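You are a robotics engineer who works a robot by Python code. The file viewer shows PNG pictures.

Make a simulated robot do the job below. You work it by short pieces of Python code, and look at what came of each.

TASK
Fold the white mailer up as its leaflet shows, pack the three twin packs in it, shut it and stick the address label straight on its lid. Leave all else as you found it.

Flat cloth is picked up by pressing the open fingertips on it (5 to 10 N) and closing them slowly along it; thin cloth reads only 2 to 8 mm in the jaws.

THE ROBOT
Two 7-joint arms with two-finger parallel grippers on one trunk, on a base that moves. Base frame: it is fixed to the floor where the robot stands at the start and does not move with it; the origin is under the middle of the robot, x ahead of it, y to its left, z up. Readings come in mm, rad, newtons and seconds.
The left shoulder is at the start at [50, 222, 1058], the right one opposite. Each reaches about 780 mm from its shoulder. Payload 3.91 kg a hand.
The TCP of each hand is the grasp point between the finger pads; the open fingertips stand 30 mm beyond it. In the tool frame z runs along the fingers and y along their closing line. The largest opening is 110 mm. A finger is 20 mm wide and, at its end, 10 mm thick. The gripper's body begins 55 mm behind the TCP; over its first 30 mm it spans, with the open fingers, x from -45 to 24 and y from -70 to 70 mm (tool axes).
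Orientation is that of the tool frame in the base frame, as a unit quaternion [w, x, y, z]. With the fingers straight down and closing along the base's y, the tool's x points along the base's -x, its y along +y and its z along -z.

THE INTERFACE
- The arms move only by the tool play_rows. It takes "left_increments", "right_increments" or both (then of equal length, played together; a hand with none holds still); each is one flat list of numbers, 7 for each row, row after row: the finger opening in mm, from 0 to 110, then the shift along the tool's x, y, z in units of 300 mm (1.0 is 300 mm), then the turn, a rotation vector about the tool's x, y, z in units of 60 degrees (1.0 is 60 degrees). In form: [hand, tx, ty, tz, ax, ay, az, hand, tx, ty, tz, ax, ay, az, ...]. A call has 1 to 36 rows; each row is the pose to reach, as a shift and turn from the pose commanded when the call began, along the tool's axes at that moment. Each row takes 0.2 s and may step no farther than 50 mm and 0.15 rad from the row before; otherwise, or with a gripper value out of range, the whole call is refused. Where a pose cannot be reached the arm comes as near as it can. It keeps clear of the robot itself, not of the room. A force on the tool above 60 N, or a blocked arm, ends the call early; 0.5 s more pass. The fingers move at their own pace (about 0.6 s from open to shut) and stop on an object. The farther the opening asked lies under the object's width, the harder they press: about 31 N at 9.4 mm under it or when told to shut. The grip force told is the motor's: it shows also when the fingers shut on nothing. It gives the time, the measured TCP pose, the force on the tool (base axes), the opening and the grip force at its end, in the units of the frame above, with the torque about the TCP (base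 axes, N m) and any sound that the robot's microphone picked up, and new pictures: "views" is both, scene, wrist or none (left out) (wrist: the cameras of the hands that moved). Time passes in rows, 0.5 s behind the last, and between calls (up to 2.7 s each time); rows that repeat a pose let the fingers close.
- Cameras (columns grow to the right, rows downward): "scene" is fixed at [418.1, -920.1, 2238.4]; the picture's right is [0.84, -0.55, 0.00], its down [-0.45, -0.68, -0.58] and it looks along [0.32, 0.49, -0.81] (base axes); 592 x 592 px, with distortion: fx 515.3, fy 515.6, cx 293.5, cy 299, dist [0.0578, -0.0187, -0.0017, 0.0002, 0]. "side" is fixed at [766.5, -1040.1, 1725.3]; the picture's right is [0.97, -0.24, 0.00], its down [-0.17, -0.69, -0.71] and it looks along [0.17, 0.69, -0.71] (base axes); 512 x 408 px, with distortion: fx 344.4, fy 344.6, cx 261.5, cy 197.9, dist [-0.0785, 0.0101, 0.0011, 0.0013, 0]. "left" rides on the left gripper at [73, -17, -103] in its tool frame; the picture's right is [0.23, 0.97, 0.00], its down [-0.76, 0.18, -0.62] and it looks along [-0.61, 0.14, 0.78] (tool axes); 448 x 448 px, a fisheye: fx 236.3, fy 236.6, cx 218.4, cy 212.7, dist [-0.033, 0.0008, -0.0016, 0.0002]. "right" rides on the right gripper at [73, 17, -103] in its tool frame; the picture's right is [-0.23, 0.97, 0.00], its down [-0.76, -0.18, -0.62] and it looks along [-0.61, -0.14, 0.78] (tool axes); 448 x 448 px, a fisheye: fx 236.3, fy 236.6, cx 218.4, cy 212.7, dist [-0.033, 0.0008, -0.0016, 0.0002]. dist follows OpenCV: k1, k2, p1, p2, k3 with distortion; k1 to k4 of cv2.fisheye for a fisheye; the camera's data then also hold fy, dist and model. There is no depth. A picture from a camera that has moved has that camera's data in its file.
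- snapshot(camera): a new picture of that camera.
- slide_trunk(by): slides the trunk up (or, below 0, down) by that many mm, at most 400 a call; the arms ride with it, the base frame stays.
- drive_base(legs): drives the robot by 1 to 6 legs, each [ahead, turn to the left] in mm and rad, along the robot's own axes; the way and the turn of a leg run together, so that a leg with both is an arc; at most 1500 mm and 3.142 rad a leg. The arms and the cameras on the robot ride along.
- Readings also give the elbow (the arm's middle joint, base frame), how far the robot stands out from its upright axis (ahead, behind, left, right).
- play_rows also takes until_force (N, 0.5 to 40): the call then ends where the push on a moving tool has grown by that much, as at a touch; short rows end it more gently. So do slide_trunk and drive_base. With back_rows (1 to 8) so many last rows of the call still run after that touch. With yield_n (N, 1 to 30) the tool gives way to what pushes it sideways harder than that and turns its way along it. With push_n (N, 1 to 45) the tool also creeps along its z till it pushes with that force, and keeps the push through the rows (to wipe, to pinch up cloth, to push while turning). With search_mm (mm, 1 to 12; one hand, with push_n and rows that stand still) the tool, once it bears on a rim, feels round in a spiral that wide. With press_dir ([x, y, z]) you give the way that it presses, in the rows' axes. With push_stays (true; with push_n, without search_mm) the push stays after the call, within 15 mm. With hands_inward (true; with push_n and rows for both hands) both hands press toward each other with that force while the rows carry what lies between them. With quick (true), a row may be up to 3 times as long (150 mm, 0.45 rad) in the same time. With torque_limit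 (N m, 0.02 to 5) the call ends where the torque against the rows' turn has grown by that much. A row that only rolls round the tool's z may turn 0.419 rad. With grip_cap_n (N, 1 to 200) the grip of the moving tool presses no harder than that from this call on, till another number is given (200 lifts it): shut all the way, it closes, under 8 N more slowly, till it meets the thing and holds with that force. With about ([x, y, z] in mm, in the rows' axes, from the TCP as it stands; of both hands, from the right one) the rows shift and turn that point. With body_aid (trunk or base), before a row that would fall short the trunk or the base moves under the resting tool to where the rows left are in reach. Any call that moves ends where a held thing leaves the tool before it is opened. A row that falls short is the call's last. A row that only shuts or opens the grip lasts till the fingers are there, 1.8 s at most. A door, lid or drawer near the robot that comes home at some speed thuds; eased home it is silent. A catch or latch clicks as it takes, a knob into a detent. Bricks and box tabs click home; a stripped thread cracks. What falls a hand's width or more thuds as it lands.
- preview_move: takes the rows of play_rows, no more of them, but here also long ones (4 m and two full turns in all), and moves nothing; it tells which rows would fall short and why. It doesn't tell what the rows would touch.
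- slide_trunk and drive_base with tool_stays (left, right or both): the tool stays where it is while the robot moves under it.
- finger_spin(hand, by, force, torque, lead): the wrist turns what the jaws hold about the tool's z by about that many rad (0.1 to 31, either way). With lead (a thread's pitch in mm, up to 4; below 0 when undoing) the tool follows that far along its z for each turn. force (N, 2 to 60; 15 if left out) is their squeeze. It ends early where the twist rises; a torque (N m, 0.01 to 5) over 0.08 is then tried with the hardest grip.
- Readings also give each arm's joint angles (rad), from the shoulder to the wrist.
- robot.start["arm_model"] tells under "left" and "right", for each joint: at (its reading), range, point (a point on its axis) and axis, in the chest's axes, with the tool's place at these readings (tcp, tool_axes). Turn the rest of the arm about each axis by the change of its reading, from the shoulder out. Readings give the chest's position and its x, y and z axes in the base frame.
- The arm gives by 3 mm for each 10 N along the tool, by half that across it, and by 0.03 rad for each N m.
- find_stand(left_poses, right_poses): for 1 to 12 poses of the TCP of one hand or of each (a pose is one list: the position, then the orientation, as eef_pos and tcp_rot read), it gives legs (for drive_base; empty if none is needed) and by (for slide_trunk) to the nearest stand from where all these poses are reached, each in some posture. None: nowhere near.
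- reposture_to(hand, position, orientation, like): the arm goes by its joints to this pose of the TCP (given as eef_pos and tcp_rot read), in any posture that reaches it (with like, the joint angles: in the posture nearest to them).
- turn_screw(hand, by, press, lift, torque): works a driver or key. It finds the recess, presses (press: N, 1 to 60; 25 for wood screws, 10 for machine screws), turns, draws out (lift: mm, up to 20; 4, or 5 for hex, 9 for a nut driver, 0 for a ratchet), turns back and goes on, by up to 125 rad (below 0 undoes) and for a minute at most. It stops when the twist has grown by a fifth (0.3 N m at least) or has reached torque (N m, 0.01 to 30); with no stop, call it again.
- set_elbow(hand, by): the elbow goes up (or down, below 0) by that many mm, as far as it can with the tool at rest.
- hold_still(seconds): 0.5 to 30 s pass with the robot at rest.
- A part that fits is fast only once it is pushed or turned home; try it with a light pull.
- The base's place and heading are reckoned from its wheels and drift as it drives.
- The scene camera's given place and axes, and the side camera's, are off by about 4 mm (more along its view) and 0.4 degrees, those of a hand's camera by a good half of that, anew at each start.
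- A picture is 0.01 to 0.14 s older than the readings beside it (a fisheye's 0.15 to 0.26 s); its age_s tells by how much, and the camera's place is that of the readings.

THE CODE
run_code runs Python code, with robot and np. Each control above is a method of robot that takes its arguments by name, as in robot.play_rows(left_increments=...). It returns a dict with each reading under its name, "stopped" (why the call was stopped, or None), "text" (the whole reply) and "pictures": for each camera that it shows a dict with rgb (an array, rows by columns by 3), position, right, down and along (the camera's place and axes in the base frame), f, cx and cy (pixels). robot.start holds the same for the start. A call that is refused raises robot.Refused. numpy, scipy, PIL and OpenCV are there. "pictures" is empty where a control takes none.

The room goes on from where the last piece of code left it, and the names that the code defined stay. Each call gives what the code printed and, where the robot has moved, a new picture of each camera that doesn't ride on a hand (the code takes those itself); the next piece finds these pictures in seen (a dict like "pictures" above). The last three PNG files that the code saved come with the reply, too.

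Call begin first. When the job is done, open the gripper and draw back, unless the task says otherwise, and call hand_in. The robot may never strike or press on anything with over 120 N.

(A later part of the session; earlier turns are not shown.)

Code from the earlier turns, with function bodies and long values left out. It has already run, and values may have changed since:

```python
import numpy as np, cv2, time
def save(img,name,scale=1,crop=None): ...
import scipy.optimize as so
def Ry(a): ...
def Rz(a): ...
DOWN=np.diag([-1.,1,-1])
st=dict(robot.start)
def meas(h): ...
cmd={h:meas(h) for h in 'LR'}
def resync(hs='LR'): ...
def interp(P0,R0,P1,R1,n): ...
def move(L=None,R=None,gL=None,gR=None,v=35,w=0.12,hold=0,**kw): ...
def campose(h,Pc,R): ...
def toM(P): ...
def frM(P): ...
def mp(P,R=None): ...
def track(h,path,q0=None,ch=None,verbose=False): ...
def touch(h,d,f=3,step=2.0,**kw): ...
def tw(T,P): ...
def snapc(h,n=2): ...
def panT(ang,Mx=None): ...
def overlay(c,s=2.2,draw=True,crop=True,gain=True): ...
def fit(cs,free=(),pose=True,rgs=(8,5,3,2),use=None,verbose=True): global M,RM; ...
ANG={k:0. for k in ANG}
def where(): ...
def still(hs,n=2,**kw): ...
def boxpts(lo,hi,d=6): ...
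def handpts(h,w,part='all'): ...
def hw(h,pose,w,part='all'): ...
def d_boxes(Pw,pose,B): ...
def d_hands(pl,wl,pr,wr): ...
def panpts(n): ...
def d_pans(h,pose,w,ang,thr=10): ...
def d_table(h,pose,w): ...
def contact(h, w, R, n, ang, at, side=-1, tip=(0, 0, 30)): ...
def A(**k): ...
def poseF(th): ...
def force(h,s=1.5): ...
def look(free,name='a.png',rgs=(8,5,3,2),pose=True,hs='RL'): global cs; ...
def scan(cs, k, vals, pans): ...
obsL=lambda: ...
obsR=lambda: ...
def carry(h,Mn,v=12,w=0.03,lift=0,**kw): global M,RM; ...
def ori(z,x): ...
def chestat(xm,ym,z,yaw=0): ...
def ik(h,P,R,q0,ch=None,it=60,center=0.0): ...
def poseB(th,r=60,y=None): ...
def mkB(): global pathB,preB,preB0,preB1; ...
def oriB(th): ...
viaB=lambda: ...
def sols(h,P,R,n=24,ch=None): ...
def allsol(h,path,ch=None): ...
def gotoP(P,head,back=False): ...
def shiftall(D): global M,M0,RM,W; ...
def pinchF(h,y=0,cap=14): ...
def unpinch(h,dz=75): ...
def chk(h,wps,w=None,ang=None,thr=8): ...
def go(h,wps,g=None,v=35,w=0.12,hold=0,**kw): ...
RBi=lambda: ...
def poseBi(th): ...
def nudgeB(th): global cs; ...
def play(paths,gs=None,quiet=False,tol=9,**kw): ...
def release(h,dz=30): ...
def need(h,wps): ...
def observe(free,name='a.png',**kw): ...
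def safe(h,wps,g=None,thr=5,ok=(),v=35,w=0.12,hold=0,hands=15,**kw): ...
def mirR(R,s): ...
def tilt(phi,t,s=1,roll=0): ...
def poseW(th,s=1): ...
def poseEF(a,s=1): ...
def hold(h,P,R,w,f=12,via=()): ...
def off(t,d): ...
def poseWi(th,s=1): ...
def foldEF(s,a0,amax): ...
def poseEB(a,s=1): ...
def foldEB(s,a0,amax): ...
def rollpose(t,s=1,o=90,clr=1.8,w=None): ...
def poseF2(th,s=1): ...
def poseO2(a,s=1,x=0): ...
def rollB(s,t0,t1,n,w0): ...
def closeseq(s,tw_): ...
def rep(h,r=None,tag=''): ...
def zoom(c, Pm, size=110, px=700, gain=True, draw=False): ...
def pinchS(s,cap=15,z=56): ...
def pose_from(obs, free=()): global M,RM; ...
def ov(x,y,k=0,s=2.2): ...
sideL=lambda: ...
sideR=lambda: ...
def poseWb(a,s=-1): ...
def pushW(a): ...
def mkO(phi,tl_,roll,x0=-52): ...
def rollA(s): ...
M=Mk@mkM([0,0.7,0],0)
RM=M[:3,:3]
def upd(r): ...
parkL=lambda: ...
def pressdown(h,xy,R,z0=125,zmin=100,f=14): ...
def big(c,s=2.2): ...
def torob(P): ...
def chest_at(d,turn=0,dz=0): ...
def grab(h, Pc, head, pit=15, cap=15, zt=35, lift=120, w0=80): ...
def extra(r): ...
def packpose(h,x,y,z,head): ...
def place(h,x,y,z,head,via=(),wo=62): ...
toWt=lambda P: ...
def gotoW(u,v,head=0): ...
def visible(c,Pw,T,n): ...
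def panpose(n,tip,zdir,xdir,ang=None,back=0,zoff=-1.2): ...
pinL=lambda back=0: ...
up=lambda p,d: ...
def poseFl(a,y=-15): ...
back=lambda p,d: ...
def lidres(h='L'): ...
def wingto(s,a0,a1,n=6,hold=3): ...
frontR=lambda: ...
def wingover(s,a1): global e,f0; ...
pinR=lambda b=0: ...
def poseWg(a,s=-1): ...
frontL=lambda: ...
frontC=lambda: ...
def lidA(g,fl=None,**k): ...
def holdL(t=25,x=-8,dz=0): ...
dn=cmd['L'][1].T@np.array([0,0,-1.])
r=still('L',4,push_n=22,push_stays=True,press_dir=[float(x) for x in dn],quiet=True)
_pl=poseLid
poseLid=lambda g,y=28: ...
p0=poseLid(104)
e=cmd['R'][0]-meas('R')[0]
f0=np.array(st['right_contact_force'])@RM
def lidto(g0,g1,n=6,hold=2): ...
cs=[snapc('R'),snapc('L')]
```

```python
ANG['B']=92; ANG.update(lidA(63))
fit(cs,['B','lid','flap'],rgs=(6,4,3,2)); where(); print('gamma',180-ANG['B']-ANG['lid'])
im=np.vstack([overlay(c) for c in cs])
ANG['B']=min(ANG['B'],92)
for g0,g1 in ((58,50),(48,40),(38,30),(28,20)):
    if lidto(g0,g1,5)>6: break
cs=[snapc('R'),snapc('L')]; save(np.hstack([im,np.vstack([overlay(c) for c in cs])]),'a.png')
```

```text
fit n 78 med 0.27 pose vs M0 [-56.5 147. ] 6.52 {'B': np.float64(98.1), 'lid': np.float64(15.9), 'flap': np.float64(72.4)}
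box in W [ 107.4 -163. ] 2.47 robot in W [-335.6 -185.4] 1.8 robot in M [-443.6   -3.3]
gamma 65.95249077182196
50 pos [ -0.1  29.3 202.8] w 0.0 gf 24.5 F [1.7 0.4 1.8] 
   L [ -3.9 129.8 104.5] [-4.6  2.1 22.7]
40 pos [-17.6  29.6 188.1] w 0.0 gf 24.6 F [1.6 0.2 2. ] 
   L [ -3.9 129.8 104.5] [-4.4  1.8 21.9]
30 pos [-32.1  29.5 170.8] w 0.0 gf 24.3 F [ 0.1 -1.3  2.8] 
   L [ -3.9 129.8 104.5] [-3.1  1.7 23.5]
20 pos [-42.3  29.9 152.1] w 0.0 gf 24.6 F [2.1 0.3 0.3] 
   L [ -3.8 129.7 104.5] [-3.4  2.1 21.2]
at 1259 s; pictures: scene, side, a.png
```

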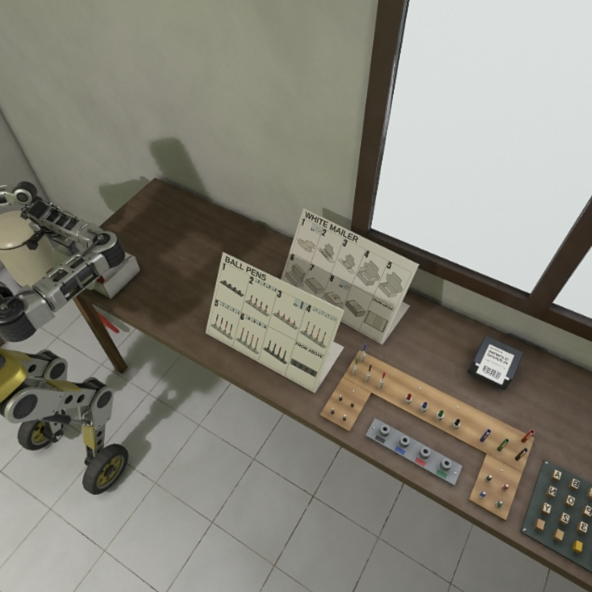

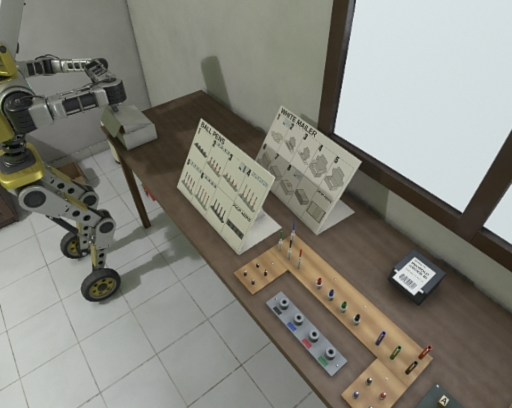

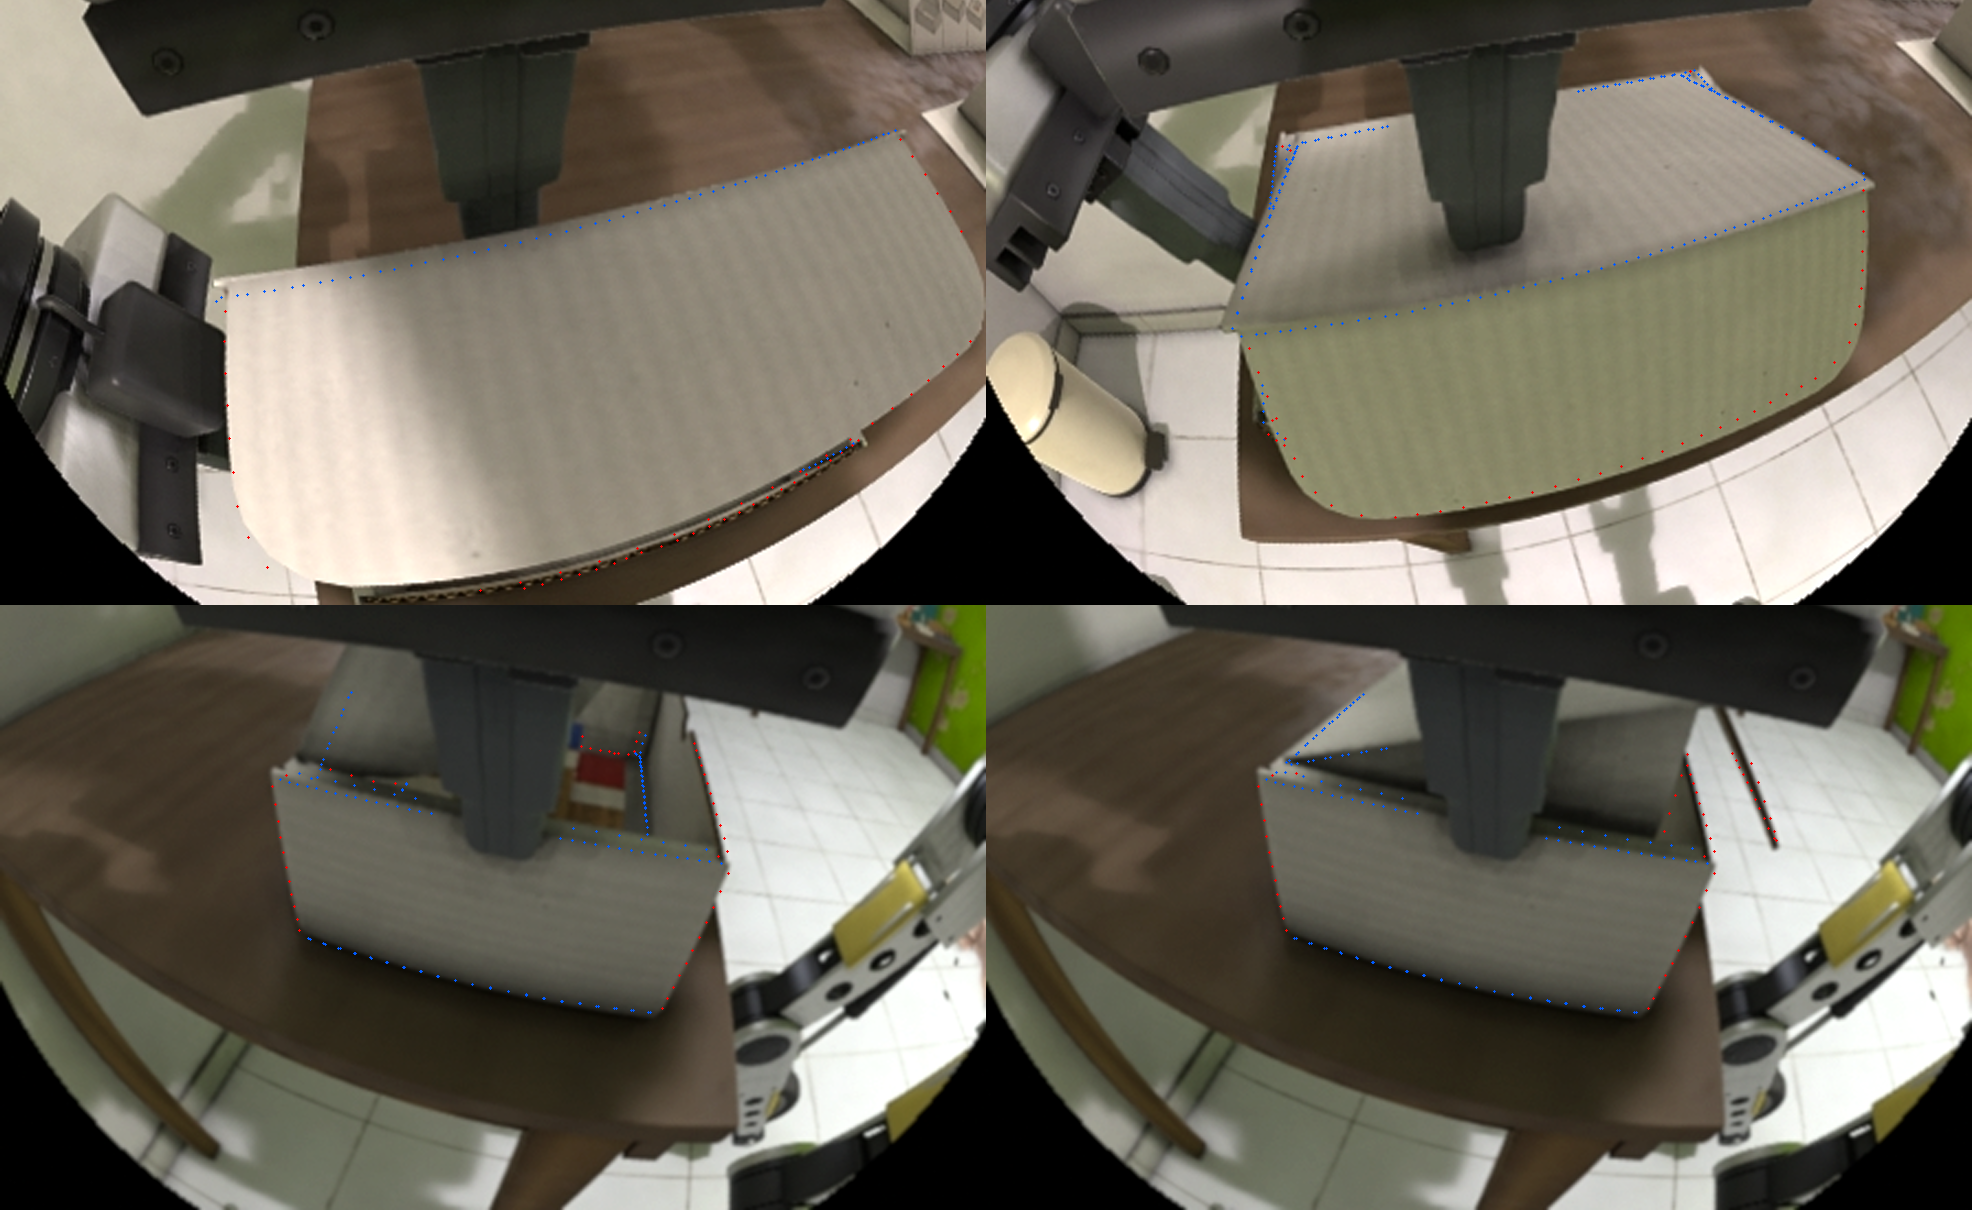

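```python
fit(cs,['lid','flap'],rgs=(6,4,3,2)); where(); print('gamma',180-ANG['B']-ANG['lid'])
lidto(18,15,3,3)
seq=[poseLid(g) for g in np.linspace(20,62,12)]; seq=[(P+e,R) for P,R in seq]
play({'R':seq+[up(seq[-1],20)]},quiet=True); resync('R'); ANG.update(lidA(48))
sR2=lambda: campose('R',frM([-60,-330,200]),RM@Rz(78)@Ry(-42)@DOWN)
safe('R',[(frM([0,-130,240]),RM@Rz(40)@Ry(-25)@DOWN),sR2()],thr=12,hold=1); move(gR=110,hold=3,quiet=True)
cs=[snapc('R',4),snapc('L',4)]; save(np.vstack([overlay(c) for c in cs]),'a.png')
```

```text
fit n 96 med 0.08 pose vs M0 [-58.8 147.1] 4.62 {'lid': np.float64(67.8), 'flap': np.float64(72.1)}
box in W [ 105.1 -162.7] 0.57 robot in W [-335.6 -185.4] 1.8 robot in M [-441.   -18.3]
gamma 20.169004035738837
15 pos [-46.1  30.2 140.9] w 0.0 gf 24.4 F [1.3 0.  0.9] 
   L [ -5.8 129.2 104.5] [-3.3  2.8 21.4]
at 1269 s; pictures: scene, side, a.png
```

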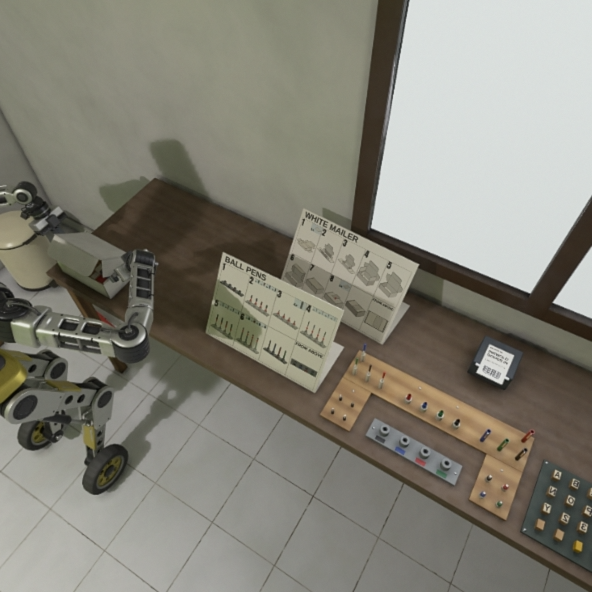

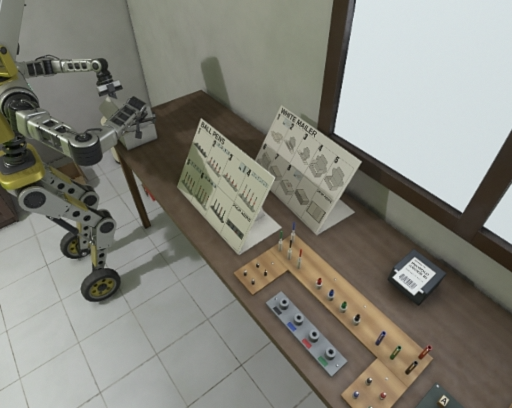

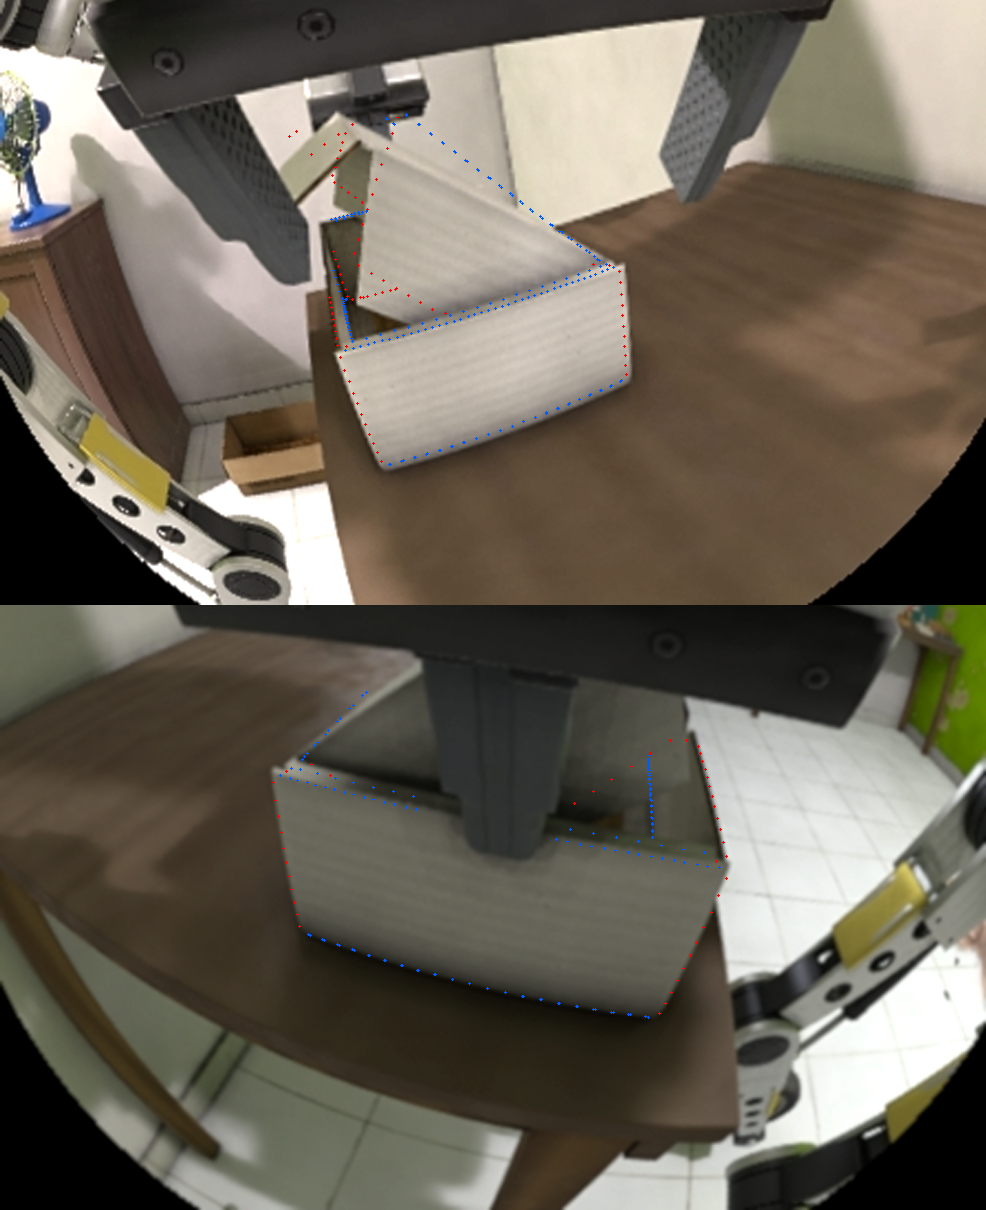

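```python
ANG['B']=90; ANG.update(lidA(39))
fit(cs,['lid','flap','B','F'],rgs=(8,5,3,2)); where(); print('gamma',180-ANG['B']-ANG['lid'])
save(np.vstack([overlay(c) for c in cs]),'a.png')
def poseC(g,fl,dl=22,df=42,y=0,wfix=None):
    T=panT(lidA(g,fl),np.eye(4)); U=tw(T['lid'],np.array([294-dl,y,-2.6])); Lw=tw(T['flap'],np.array([294+df,y,-2.6]))
    c_=Lw-U; w=np.linalg.norm(c_); c_/=w; z=np.cross(c_,[0,1.,0]); z*=-np.sign(z[2]); x=np.array([0,-1.,0]); R=np.c_[x,np.cross(z,x),z]
    return mp((U+Lw)/2-30*z,R),w
def tipinfo(g,fl): return tw(panT(lidA(g,fl),np.eye(4))['flap'],np.array([365,0,-1.2]))[[0,2]]
for g,fl in ((39,70),(36,85),(35,100),(34,108),(30,108),(26,108),(22,107)):
    p_,w=poseC(g,fl); print(g,fl,toM(p_[0]),round(w,1),'psi',round(np.degrees(np.arcsin(-p_[1][2,2]))),'tip',tipinfo(g,fl),d_pans('R',p_,w,lidA(g,fl),10),round(d_hands(cmd['L'],0,p_,w)))
print(track('R',[poseC(g,fl)[0] for g,fl in ((39,70),(36,85),(35,100),(34,108),(30,108),(26,108),(22,107))],verbose=True)[0])
```

```text
fit n 91 med 0.4 pose vs M0 [-57.6 146.8] 5.34 {'lid': np.float64(47.6), 'flap': np.float64(70.9), 'B': np.float64(93.5), 'F': np.float64(89.0)}
box in W [ 106.4 -163.1] 1.29 robot in W [-335.6 -185.4] 1.8 robot in M [-442.4  -12.3]
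gamma 38.83596968760135
39 70 [-56.3  -0.  179.3] 55.3 psi 82 tip [-103.7  129.6] {'lid': 1.0, 'flap': 1.4} 93
36 85 [-63.5   0.  166.7] 51.0 psi 68 tip [-94.  106.6] {'lid': 1.0, 'flap': 1.4} 96
35 100 [-65.8   0.  158.4] 46.1 psi 56 tip [-78.9  93.8] {'lid': 1.0, 'flap': 1.4} 101
34 108 [-67.2   0.  152.8] 43.2 psi 48 tip [-69.9  87.8] {'lid': 1.0, 'flap': 1.4} 102
30 108 [-72.3  -0.  143.1] 43.2 psi 44 tip [-70.4  78.1] {'lid': 1.0, 'flap': 1.4} 101
26 108 [-76.6   0.  133.1] 43.2 psi 40 tip [-70.2  68.4] {'lid': 1.0, 'flap': 1.4} 101
22 107 [-80.4  -0.  123.2] 43.6 psi 37 tip [-70.6  58.8] {'F': 2.4, 'lid': 1.0, 'flap': 1.4} 103
[1.62, 0.27, -1.61, 1.85, 1.47, -1.53, 0.02] 0.0 0.0 0.47
[1.66, 0.25, -1.72, 2.02, 1.22, -1.5, 0.24] 0.0 0.0 0.49
[1.68, 0.2, -1.83, 2.12, 0.98, -1.55, 0.43] 0.0 0.0 0.39
[1.68, 0.15, -1.91, 2.16, 0.83, -1.6, 0.55] 0.0 0.0 0.35
[1.66, 0.11, -1.97, 2.18, 0.74, -1.65, 0.62] 0.0 0.0 0.33
[1.64, 0.06, -2.04, 2.18, 0.65, -1.7, 0.69] 0.0 0.0 0.31
[1.61, 0.03, -2.09, 2.18, 0.58, -1.75, 0.75] 0.0 0.0 0.26
[0.0, 0.0, 0.26]
at 1269 s; pictures: a.png
```

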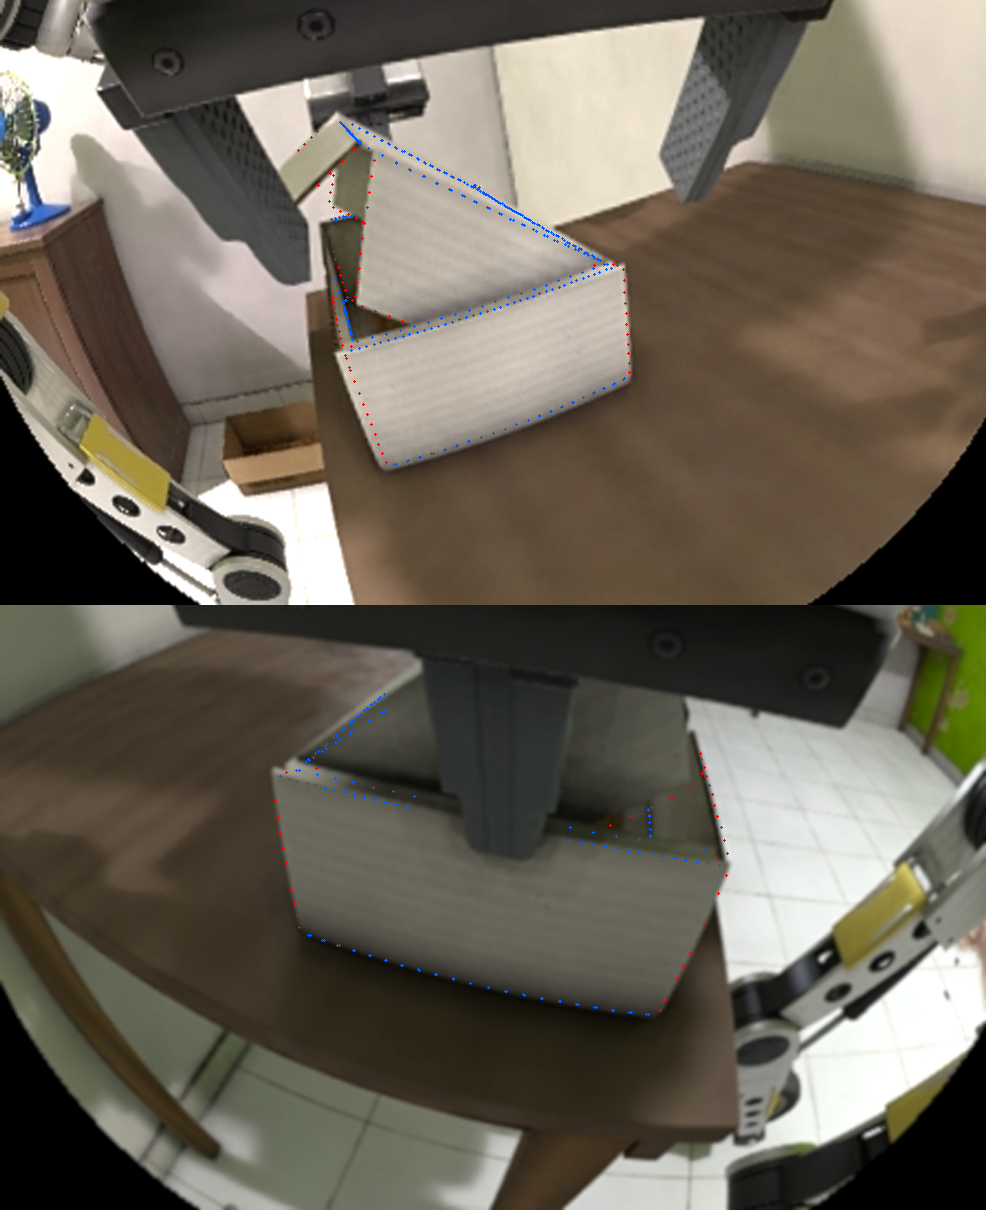

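```python
WC=48.
def poseC2(g,fl,B,y=38):
    B0=ANG['B']; ANG['B']=B; df=np.interp(fl,[70,105],[37,42])
    dl=so.brentq(lambda d: poseC(g,fl,d,df,y)[1]-WC,2,60); p_=poseC(g,fl,dl,df,y)[0]; ti=tipinfo(g,fl); ang=lidA(g,fl); ANG['B']=B0
    return p_,dl,ti,ang
path=[(39,68,92.5),(38,80,92),(37,92,90),(36,101,89),(35,107,88),(30,107,88),(26,107,88),(22,106,88)]
for k in path:
    p_,dl,ti,ang=poseC2(*k); print(k,toM(p_[0]),round(dl),ti,d_pans('R',p_,WC,ang,8),round(d_hands(cmd['L'],0,p_,WC)))
p0=poseC2(*path[0])[0]
move(gR=WC,hold=3,quiet=True)
safe('R',[(frM([-50,-130,240]),RM@Rz(80)@Ry(-20)@DOWN),back(p0,55)],thr=12,hold=2); e=cmd['R'][0]-meas('R')[0]
safe('R',[(back(p0,5)[0]+e,p0[1])],thr=2,hold=2,v=10); f0=np.array(st['right_contact_force'])@RM; rep('R')
def tuck(k0,k1,n=5,hold=2):
    seq=[poseC2(*(np.array(k0)+(np.array(k1)-k0)*t))[0] for t in np.linspace(0,1,n+1)[1:]]; seq=[(P+e,R) for P,R in seq]; need('R',seq)
    r=play({'R':seq+[seq[-1]]*hold},quiet=True); rep('R',r,str(k1)); print('   L',toM(meas('L')[0]),np.array(st['left_contact_force'])@RM)
    ANG.update(poseC2(*k1)[3]); return np.linalg.norm(np.array(st['right_contact_force'])@RM-f0)
for i in range(3):
    if tuck(path[i],path[i+1])>9: break
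cs=[snapc('R',3),snapc('L',3)]; save(np.vstack([overlay(c) for c in cs]),'a.png')
```

```text
(39, 68, 92.5) [-55.   38.  182.6] 17 [-103.5  131.8] {'lid': 0.8, 'flap': 1.4} 62
(38, 80, 92) [-57.3  38.  175.2] 20 [-95.1 116.8] {'lid': 0.8, 'flap': 0.9} 64
(37, 92, 90) [-55.1  38.  167.3] 24 [-81.9 104.2] {'lid': 0.4, 'flap': 0.4} 64
(36, 101, 89) [-51.8  38.  160.8] 29 [-71.3  95.9] {'lid': 0.4, 'flap': 1.0} 62
(35, 107, 88) [-47.5  38.  156.2] 34 [-63.4  90.7] {'lid': 0.5, 'flap': 1.4} 58
(30, 107, 88) [-54.1  38.  145.1] 34 [-64.2  78.4] {'lid': 0.5, 'flap': 1.4} 61
(26, 107, 88) [-58.6  38.  135.9] 34 [-64.   68.6] {'lid': 0.5, 'flap': 1.4} 59
(22, 106, 88) [-63.5  38.  126.4] 33 [-64.4  59. ] {'F': 5.7, 'lid': 0.5, 'flap': 1.4} 58
 pos [-55.   36.5 186.3] w 47.7 gf 0.1 F [0. 0. 0.] 
(38, 80, 92) pos [-58.7  37.8 175.4] w 47.6 gf 0.5 F [-0.3  0.3  0.5] 
   L [ -4.1 128.5 103.9] [-3.4  1.9 23.1]
(37, 92, 90) pos [-55.8  36.3 167.1] w 47.8 gf 0.0 F [-1.5  0.1  1.5] 
   L [ -4.  128.5 103.9] [-3.8  2.2 22.3]
(36, 101, 89) pos [-53.6  37.1 161.1] w 47.6 gf 1.5 F [-2.8  0.1  1.2] 
   L [ -4.  128.5 103.9] [-2.5  2.6 22.3]
at 1279 s; pictures: scene, side, a.png
```

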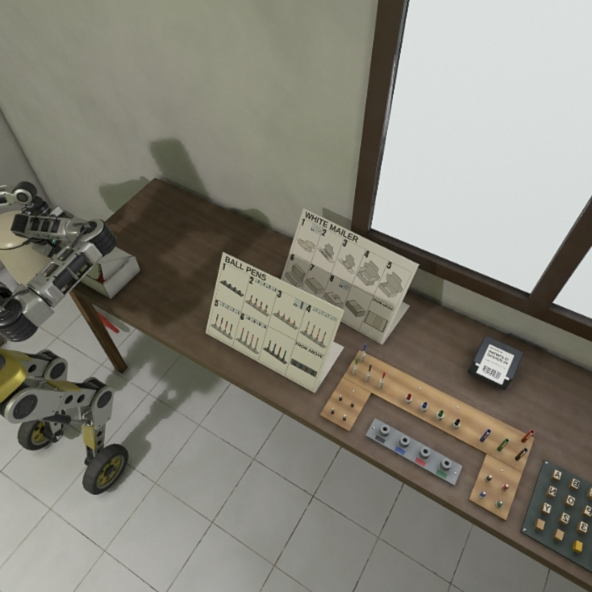

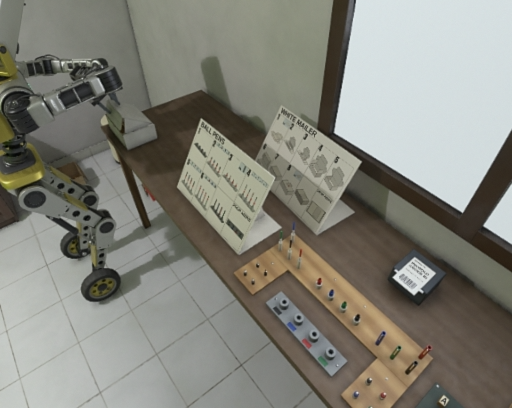

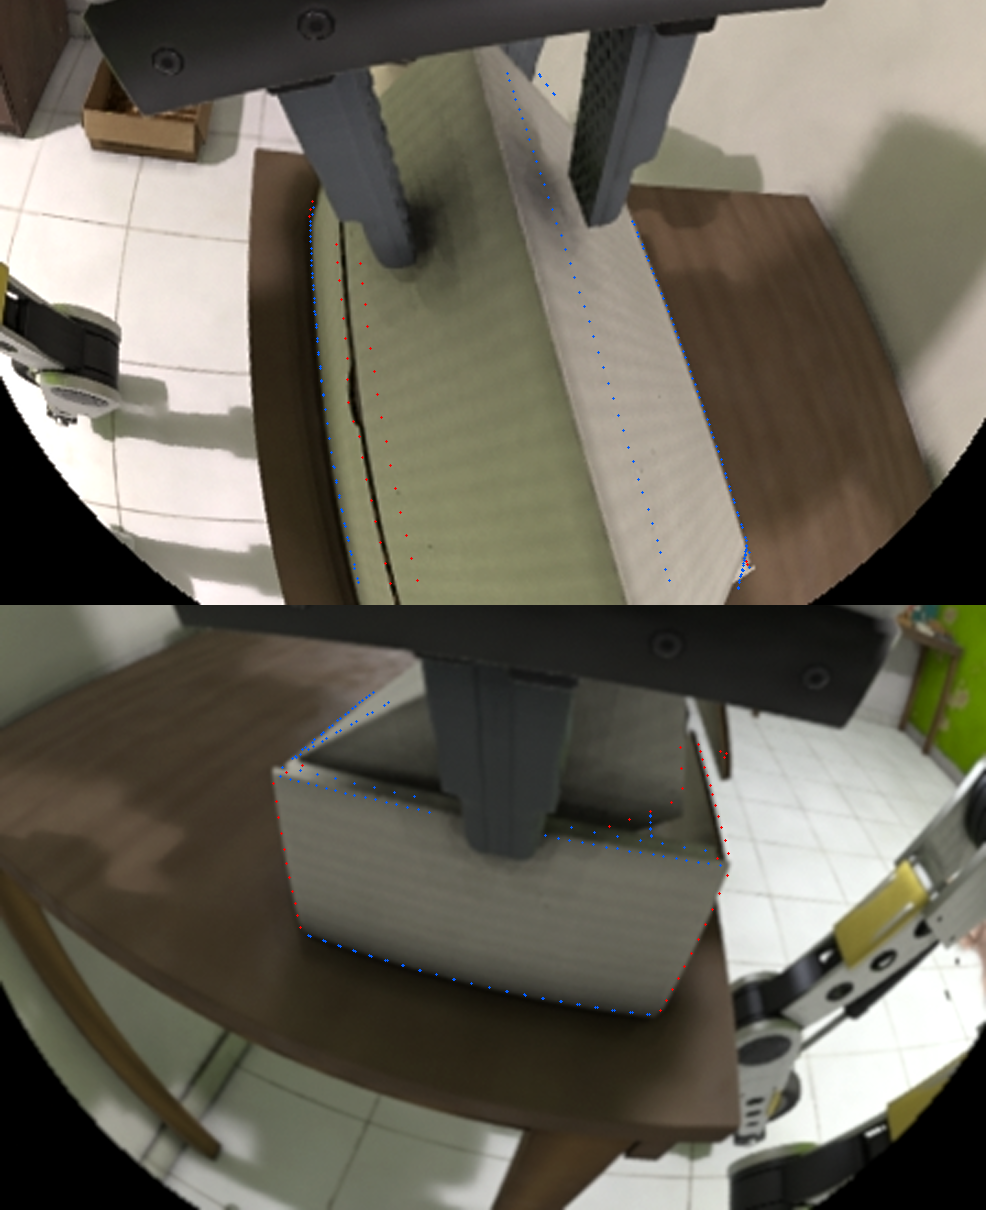

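```python
ANG['B']=90; ANG.update(lidA(32,100))
Mk=M.copy()
fit(cs,['lid','flap','B'],rgs=(8,5,3,2),pose=False); print('gamma',180-ANG['B']-ANG['lid'],'tip',tipinfo(180-ANG['B']-ANG['lid'],ANG['flap']))
save(np.vstack([overlay(c) for c in cs]),'a.png')
save(np.hstack([zoom(cs[0],[-73,-20,80],70,700),zoom(cs[1],[-70,90,85],70,700,draw=True)]),'b.png'); print(toM(cs[0]['position']),toM(cs[1]['position']))
```

```text
fit n 81 med 0.25 pose vs M0 [-57.6 146.8] 5.34 {'lid': np.float64(56.3), 'flap': np.float64(99.4), 'B': np.float64(90.3)}
gamma 33.4018447719978 tip [-75.7  90.1]
[-108.5  -35.9  243.7] [-22.1 237.9 164.9]
at 1279 s; pictures: a.png, b.png
```

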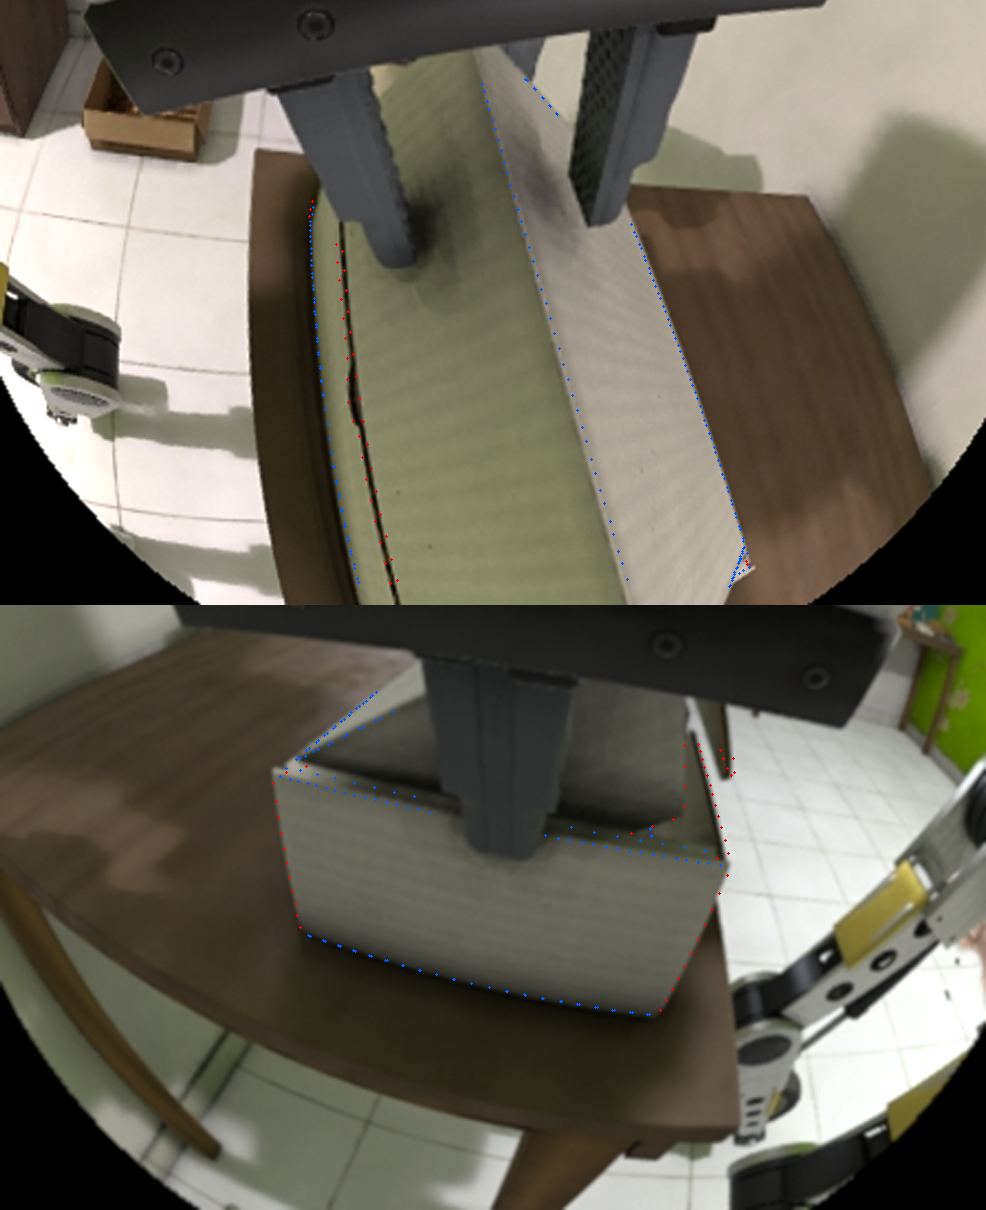

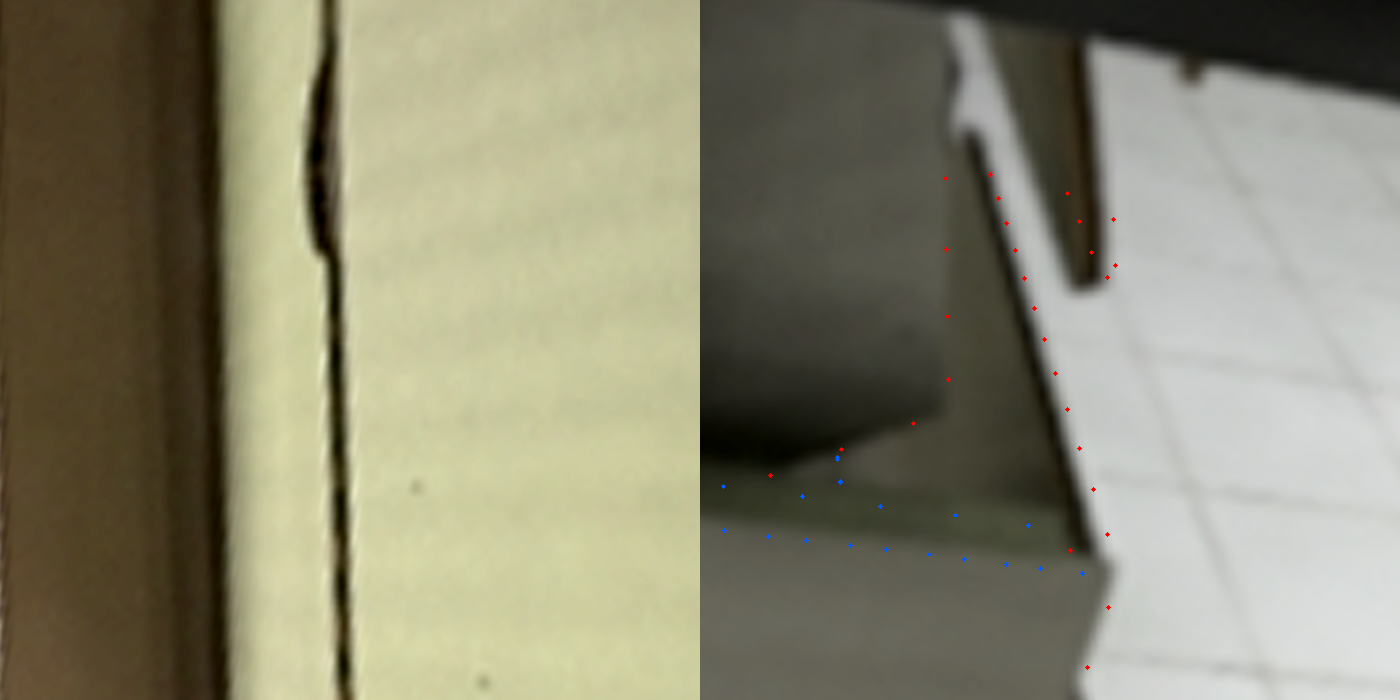

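```python
def nudge(d,n=3,tag=''):
    r=play({'R':interp(*cmd['R'],cmd['R'][0]+RM@np.array(d,float),cmd['R'][1],n)+[(cmd['R'][0]+RM@np.array(d,float),cmd['R'][1])]*2},quiet=True); rep('R',r,tag)
def lookC():
    global cs
    cs=[snapc('R',3),snapc('L',3)]
    fit(cs,['lid','flap','B'],rgs=(8,5,3,2),pose=False); print('gamma',180-ANG['B']-ANG['lid'],'tip',tipinfo(180-ANG['B']-ANG['lid'],ANG['flap']))
    save(np.vstack([overlay(c) for c in cs]),'a.png')
    save(np.hstack([zoom(cs[0],[-73,-20,80],70,700),zoom(cs[1],[-70,90,85],70,700,draw=True)]),'b.png')
nudge([5.5,0,0]); ANG['flap']=105; lookC()
```

```text
pos [-47.4  37.  159.3] w 47.6 gf 1.5 F [-3.8  0.3  2.9] 
fit n 62 med 0.5 pose vs M0 [-57.6 146.8] 5.34 {'lid': np.float64(57.9), 'flap': np.float64(104.6), 'B': np.float64(88.7)}
gamma 33.395280738195055 tip [-67.6  87.7]
at 1280 s; pictures: scene, side, a.png, b.png
```

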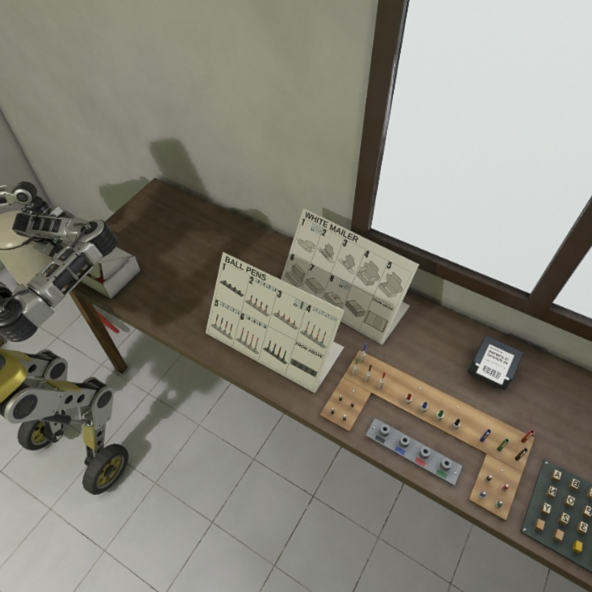

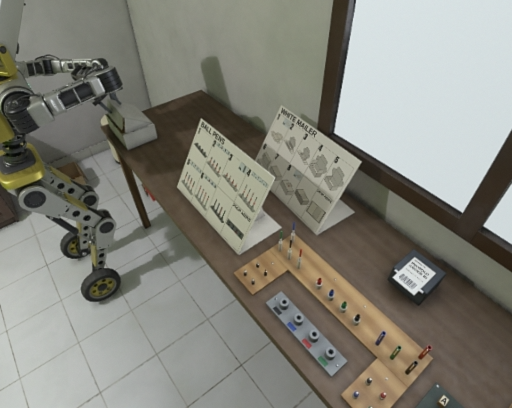

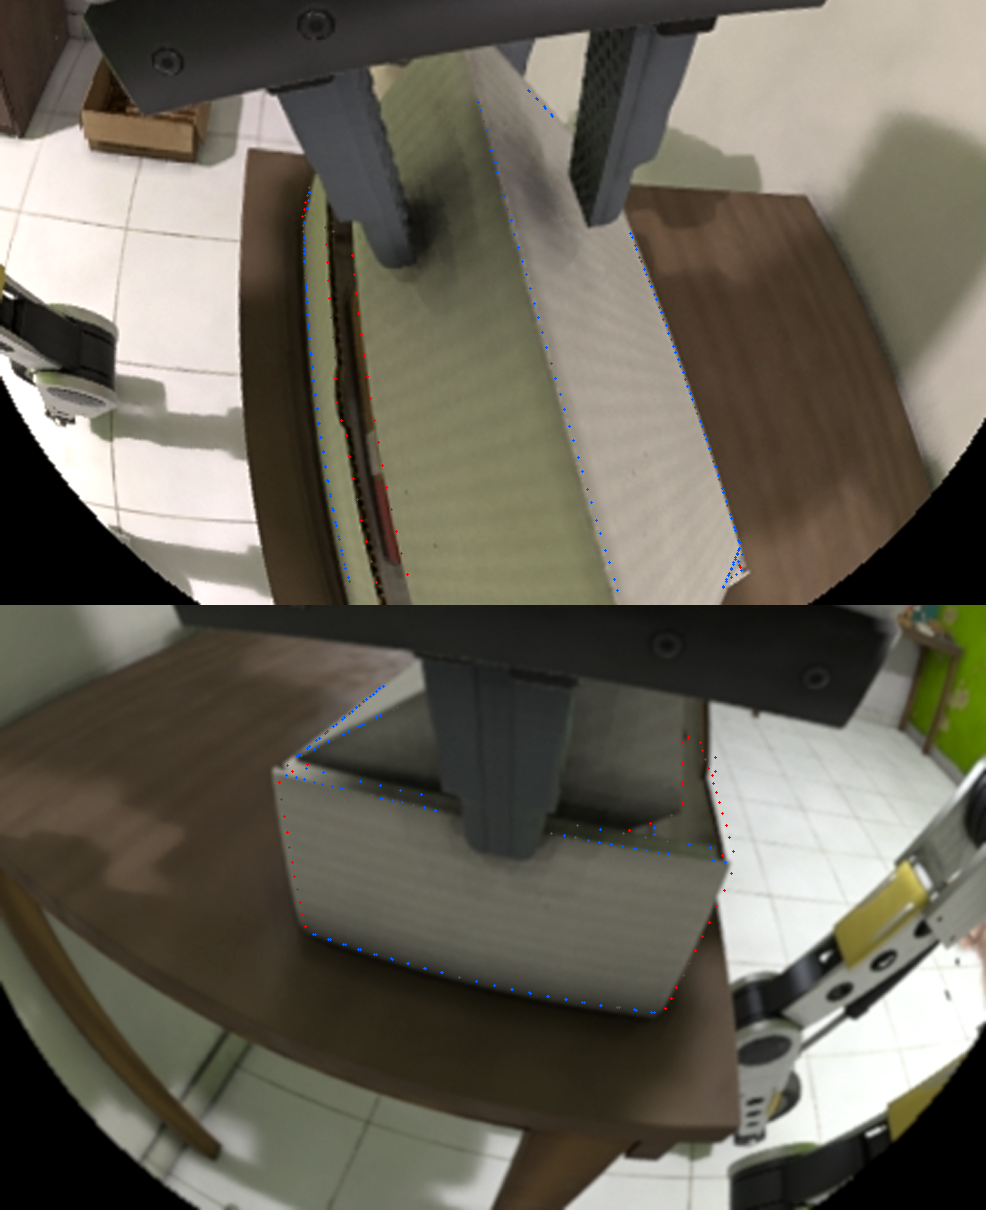

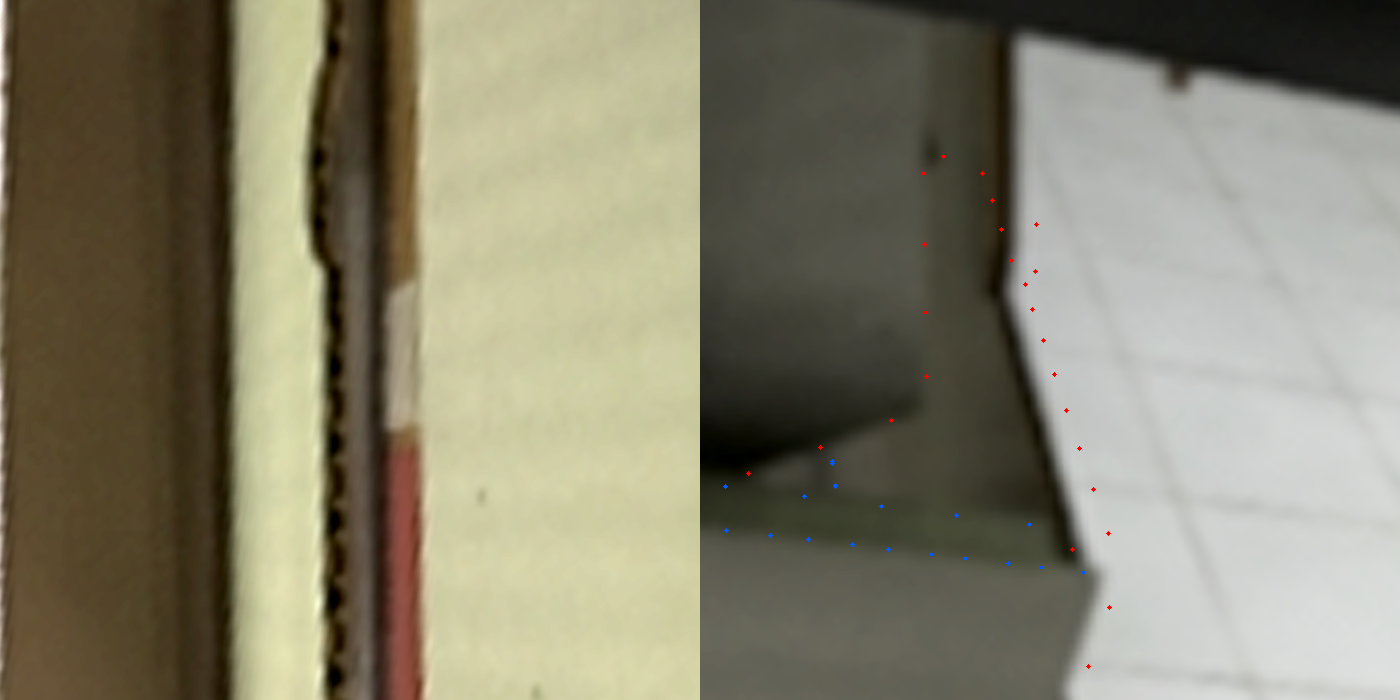

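```python
def swing(da,n=4,d=(0,0,0)):
    hg=tw(panT(ANG)['lid'],np.array([150.5,0,0.])); P,R=cmd['R']; seq=[]
    for t in np.linspace(0,1,n+1)[1:]:
        Q=RM@Ry(-da*t)@RM.T; seq.append((hg+Q@(P-hg)+RM@np.array(d,float)*t,Q@R))
    need('R',seq); r=play({'R':seq+[seq[-1]]*2},quiet=True); rep('R',r,'swing'); ANG['lid']+=da
    return np.array(st['right_contact_force'])@RM-f0
print(RM.T@(RM@Ry(-5)@RM.T@(RM@np.array([-100.,0,50]))))
f=swing(4,d=(1,0,0))
if f[2]<7: f=swing(3)
lookC()
```

```text
[-104.     0.    41.1]
swing pos [-51.2  37.  152.1] w 47.7 gf 1.0 F [-3.6  1.5  1.9] 
swing pos [-54.9  37.2 146.1] w 48.0 gf 1.8 F [-2.7  0.   1.9] 
fit n 40 med 0.35 pose vs M0 [-57.6 146.8] 5.34 {'lid': np.float64(68.0), 'flap': np.float64(102.5), 'B': np.float64(89.7)}
gamma 22.273242423414658 tip [-71.   60.3]
at 1282 s; pictures: scene, side, a.png, b.png
```

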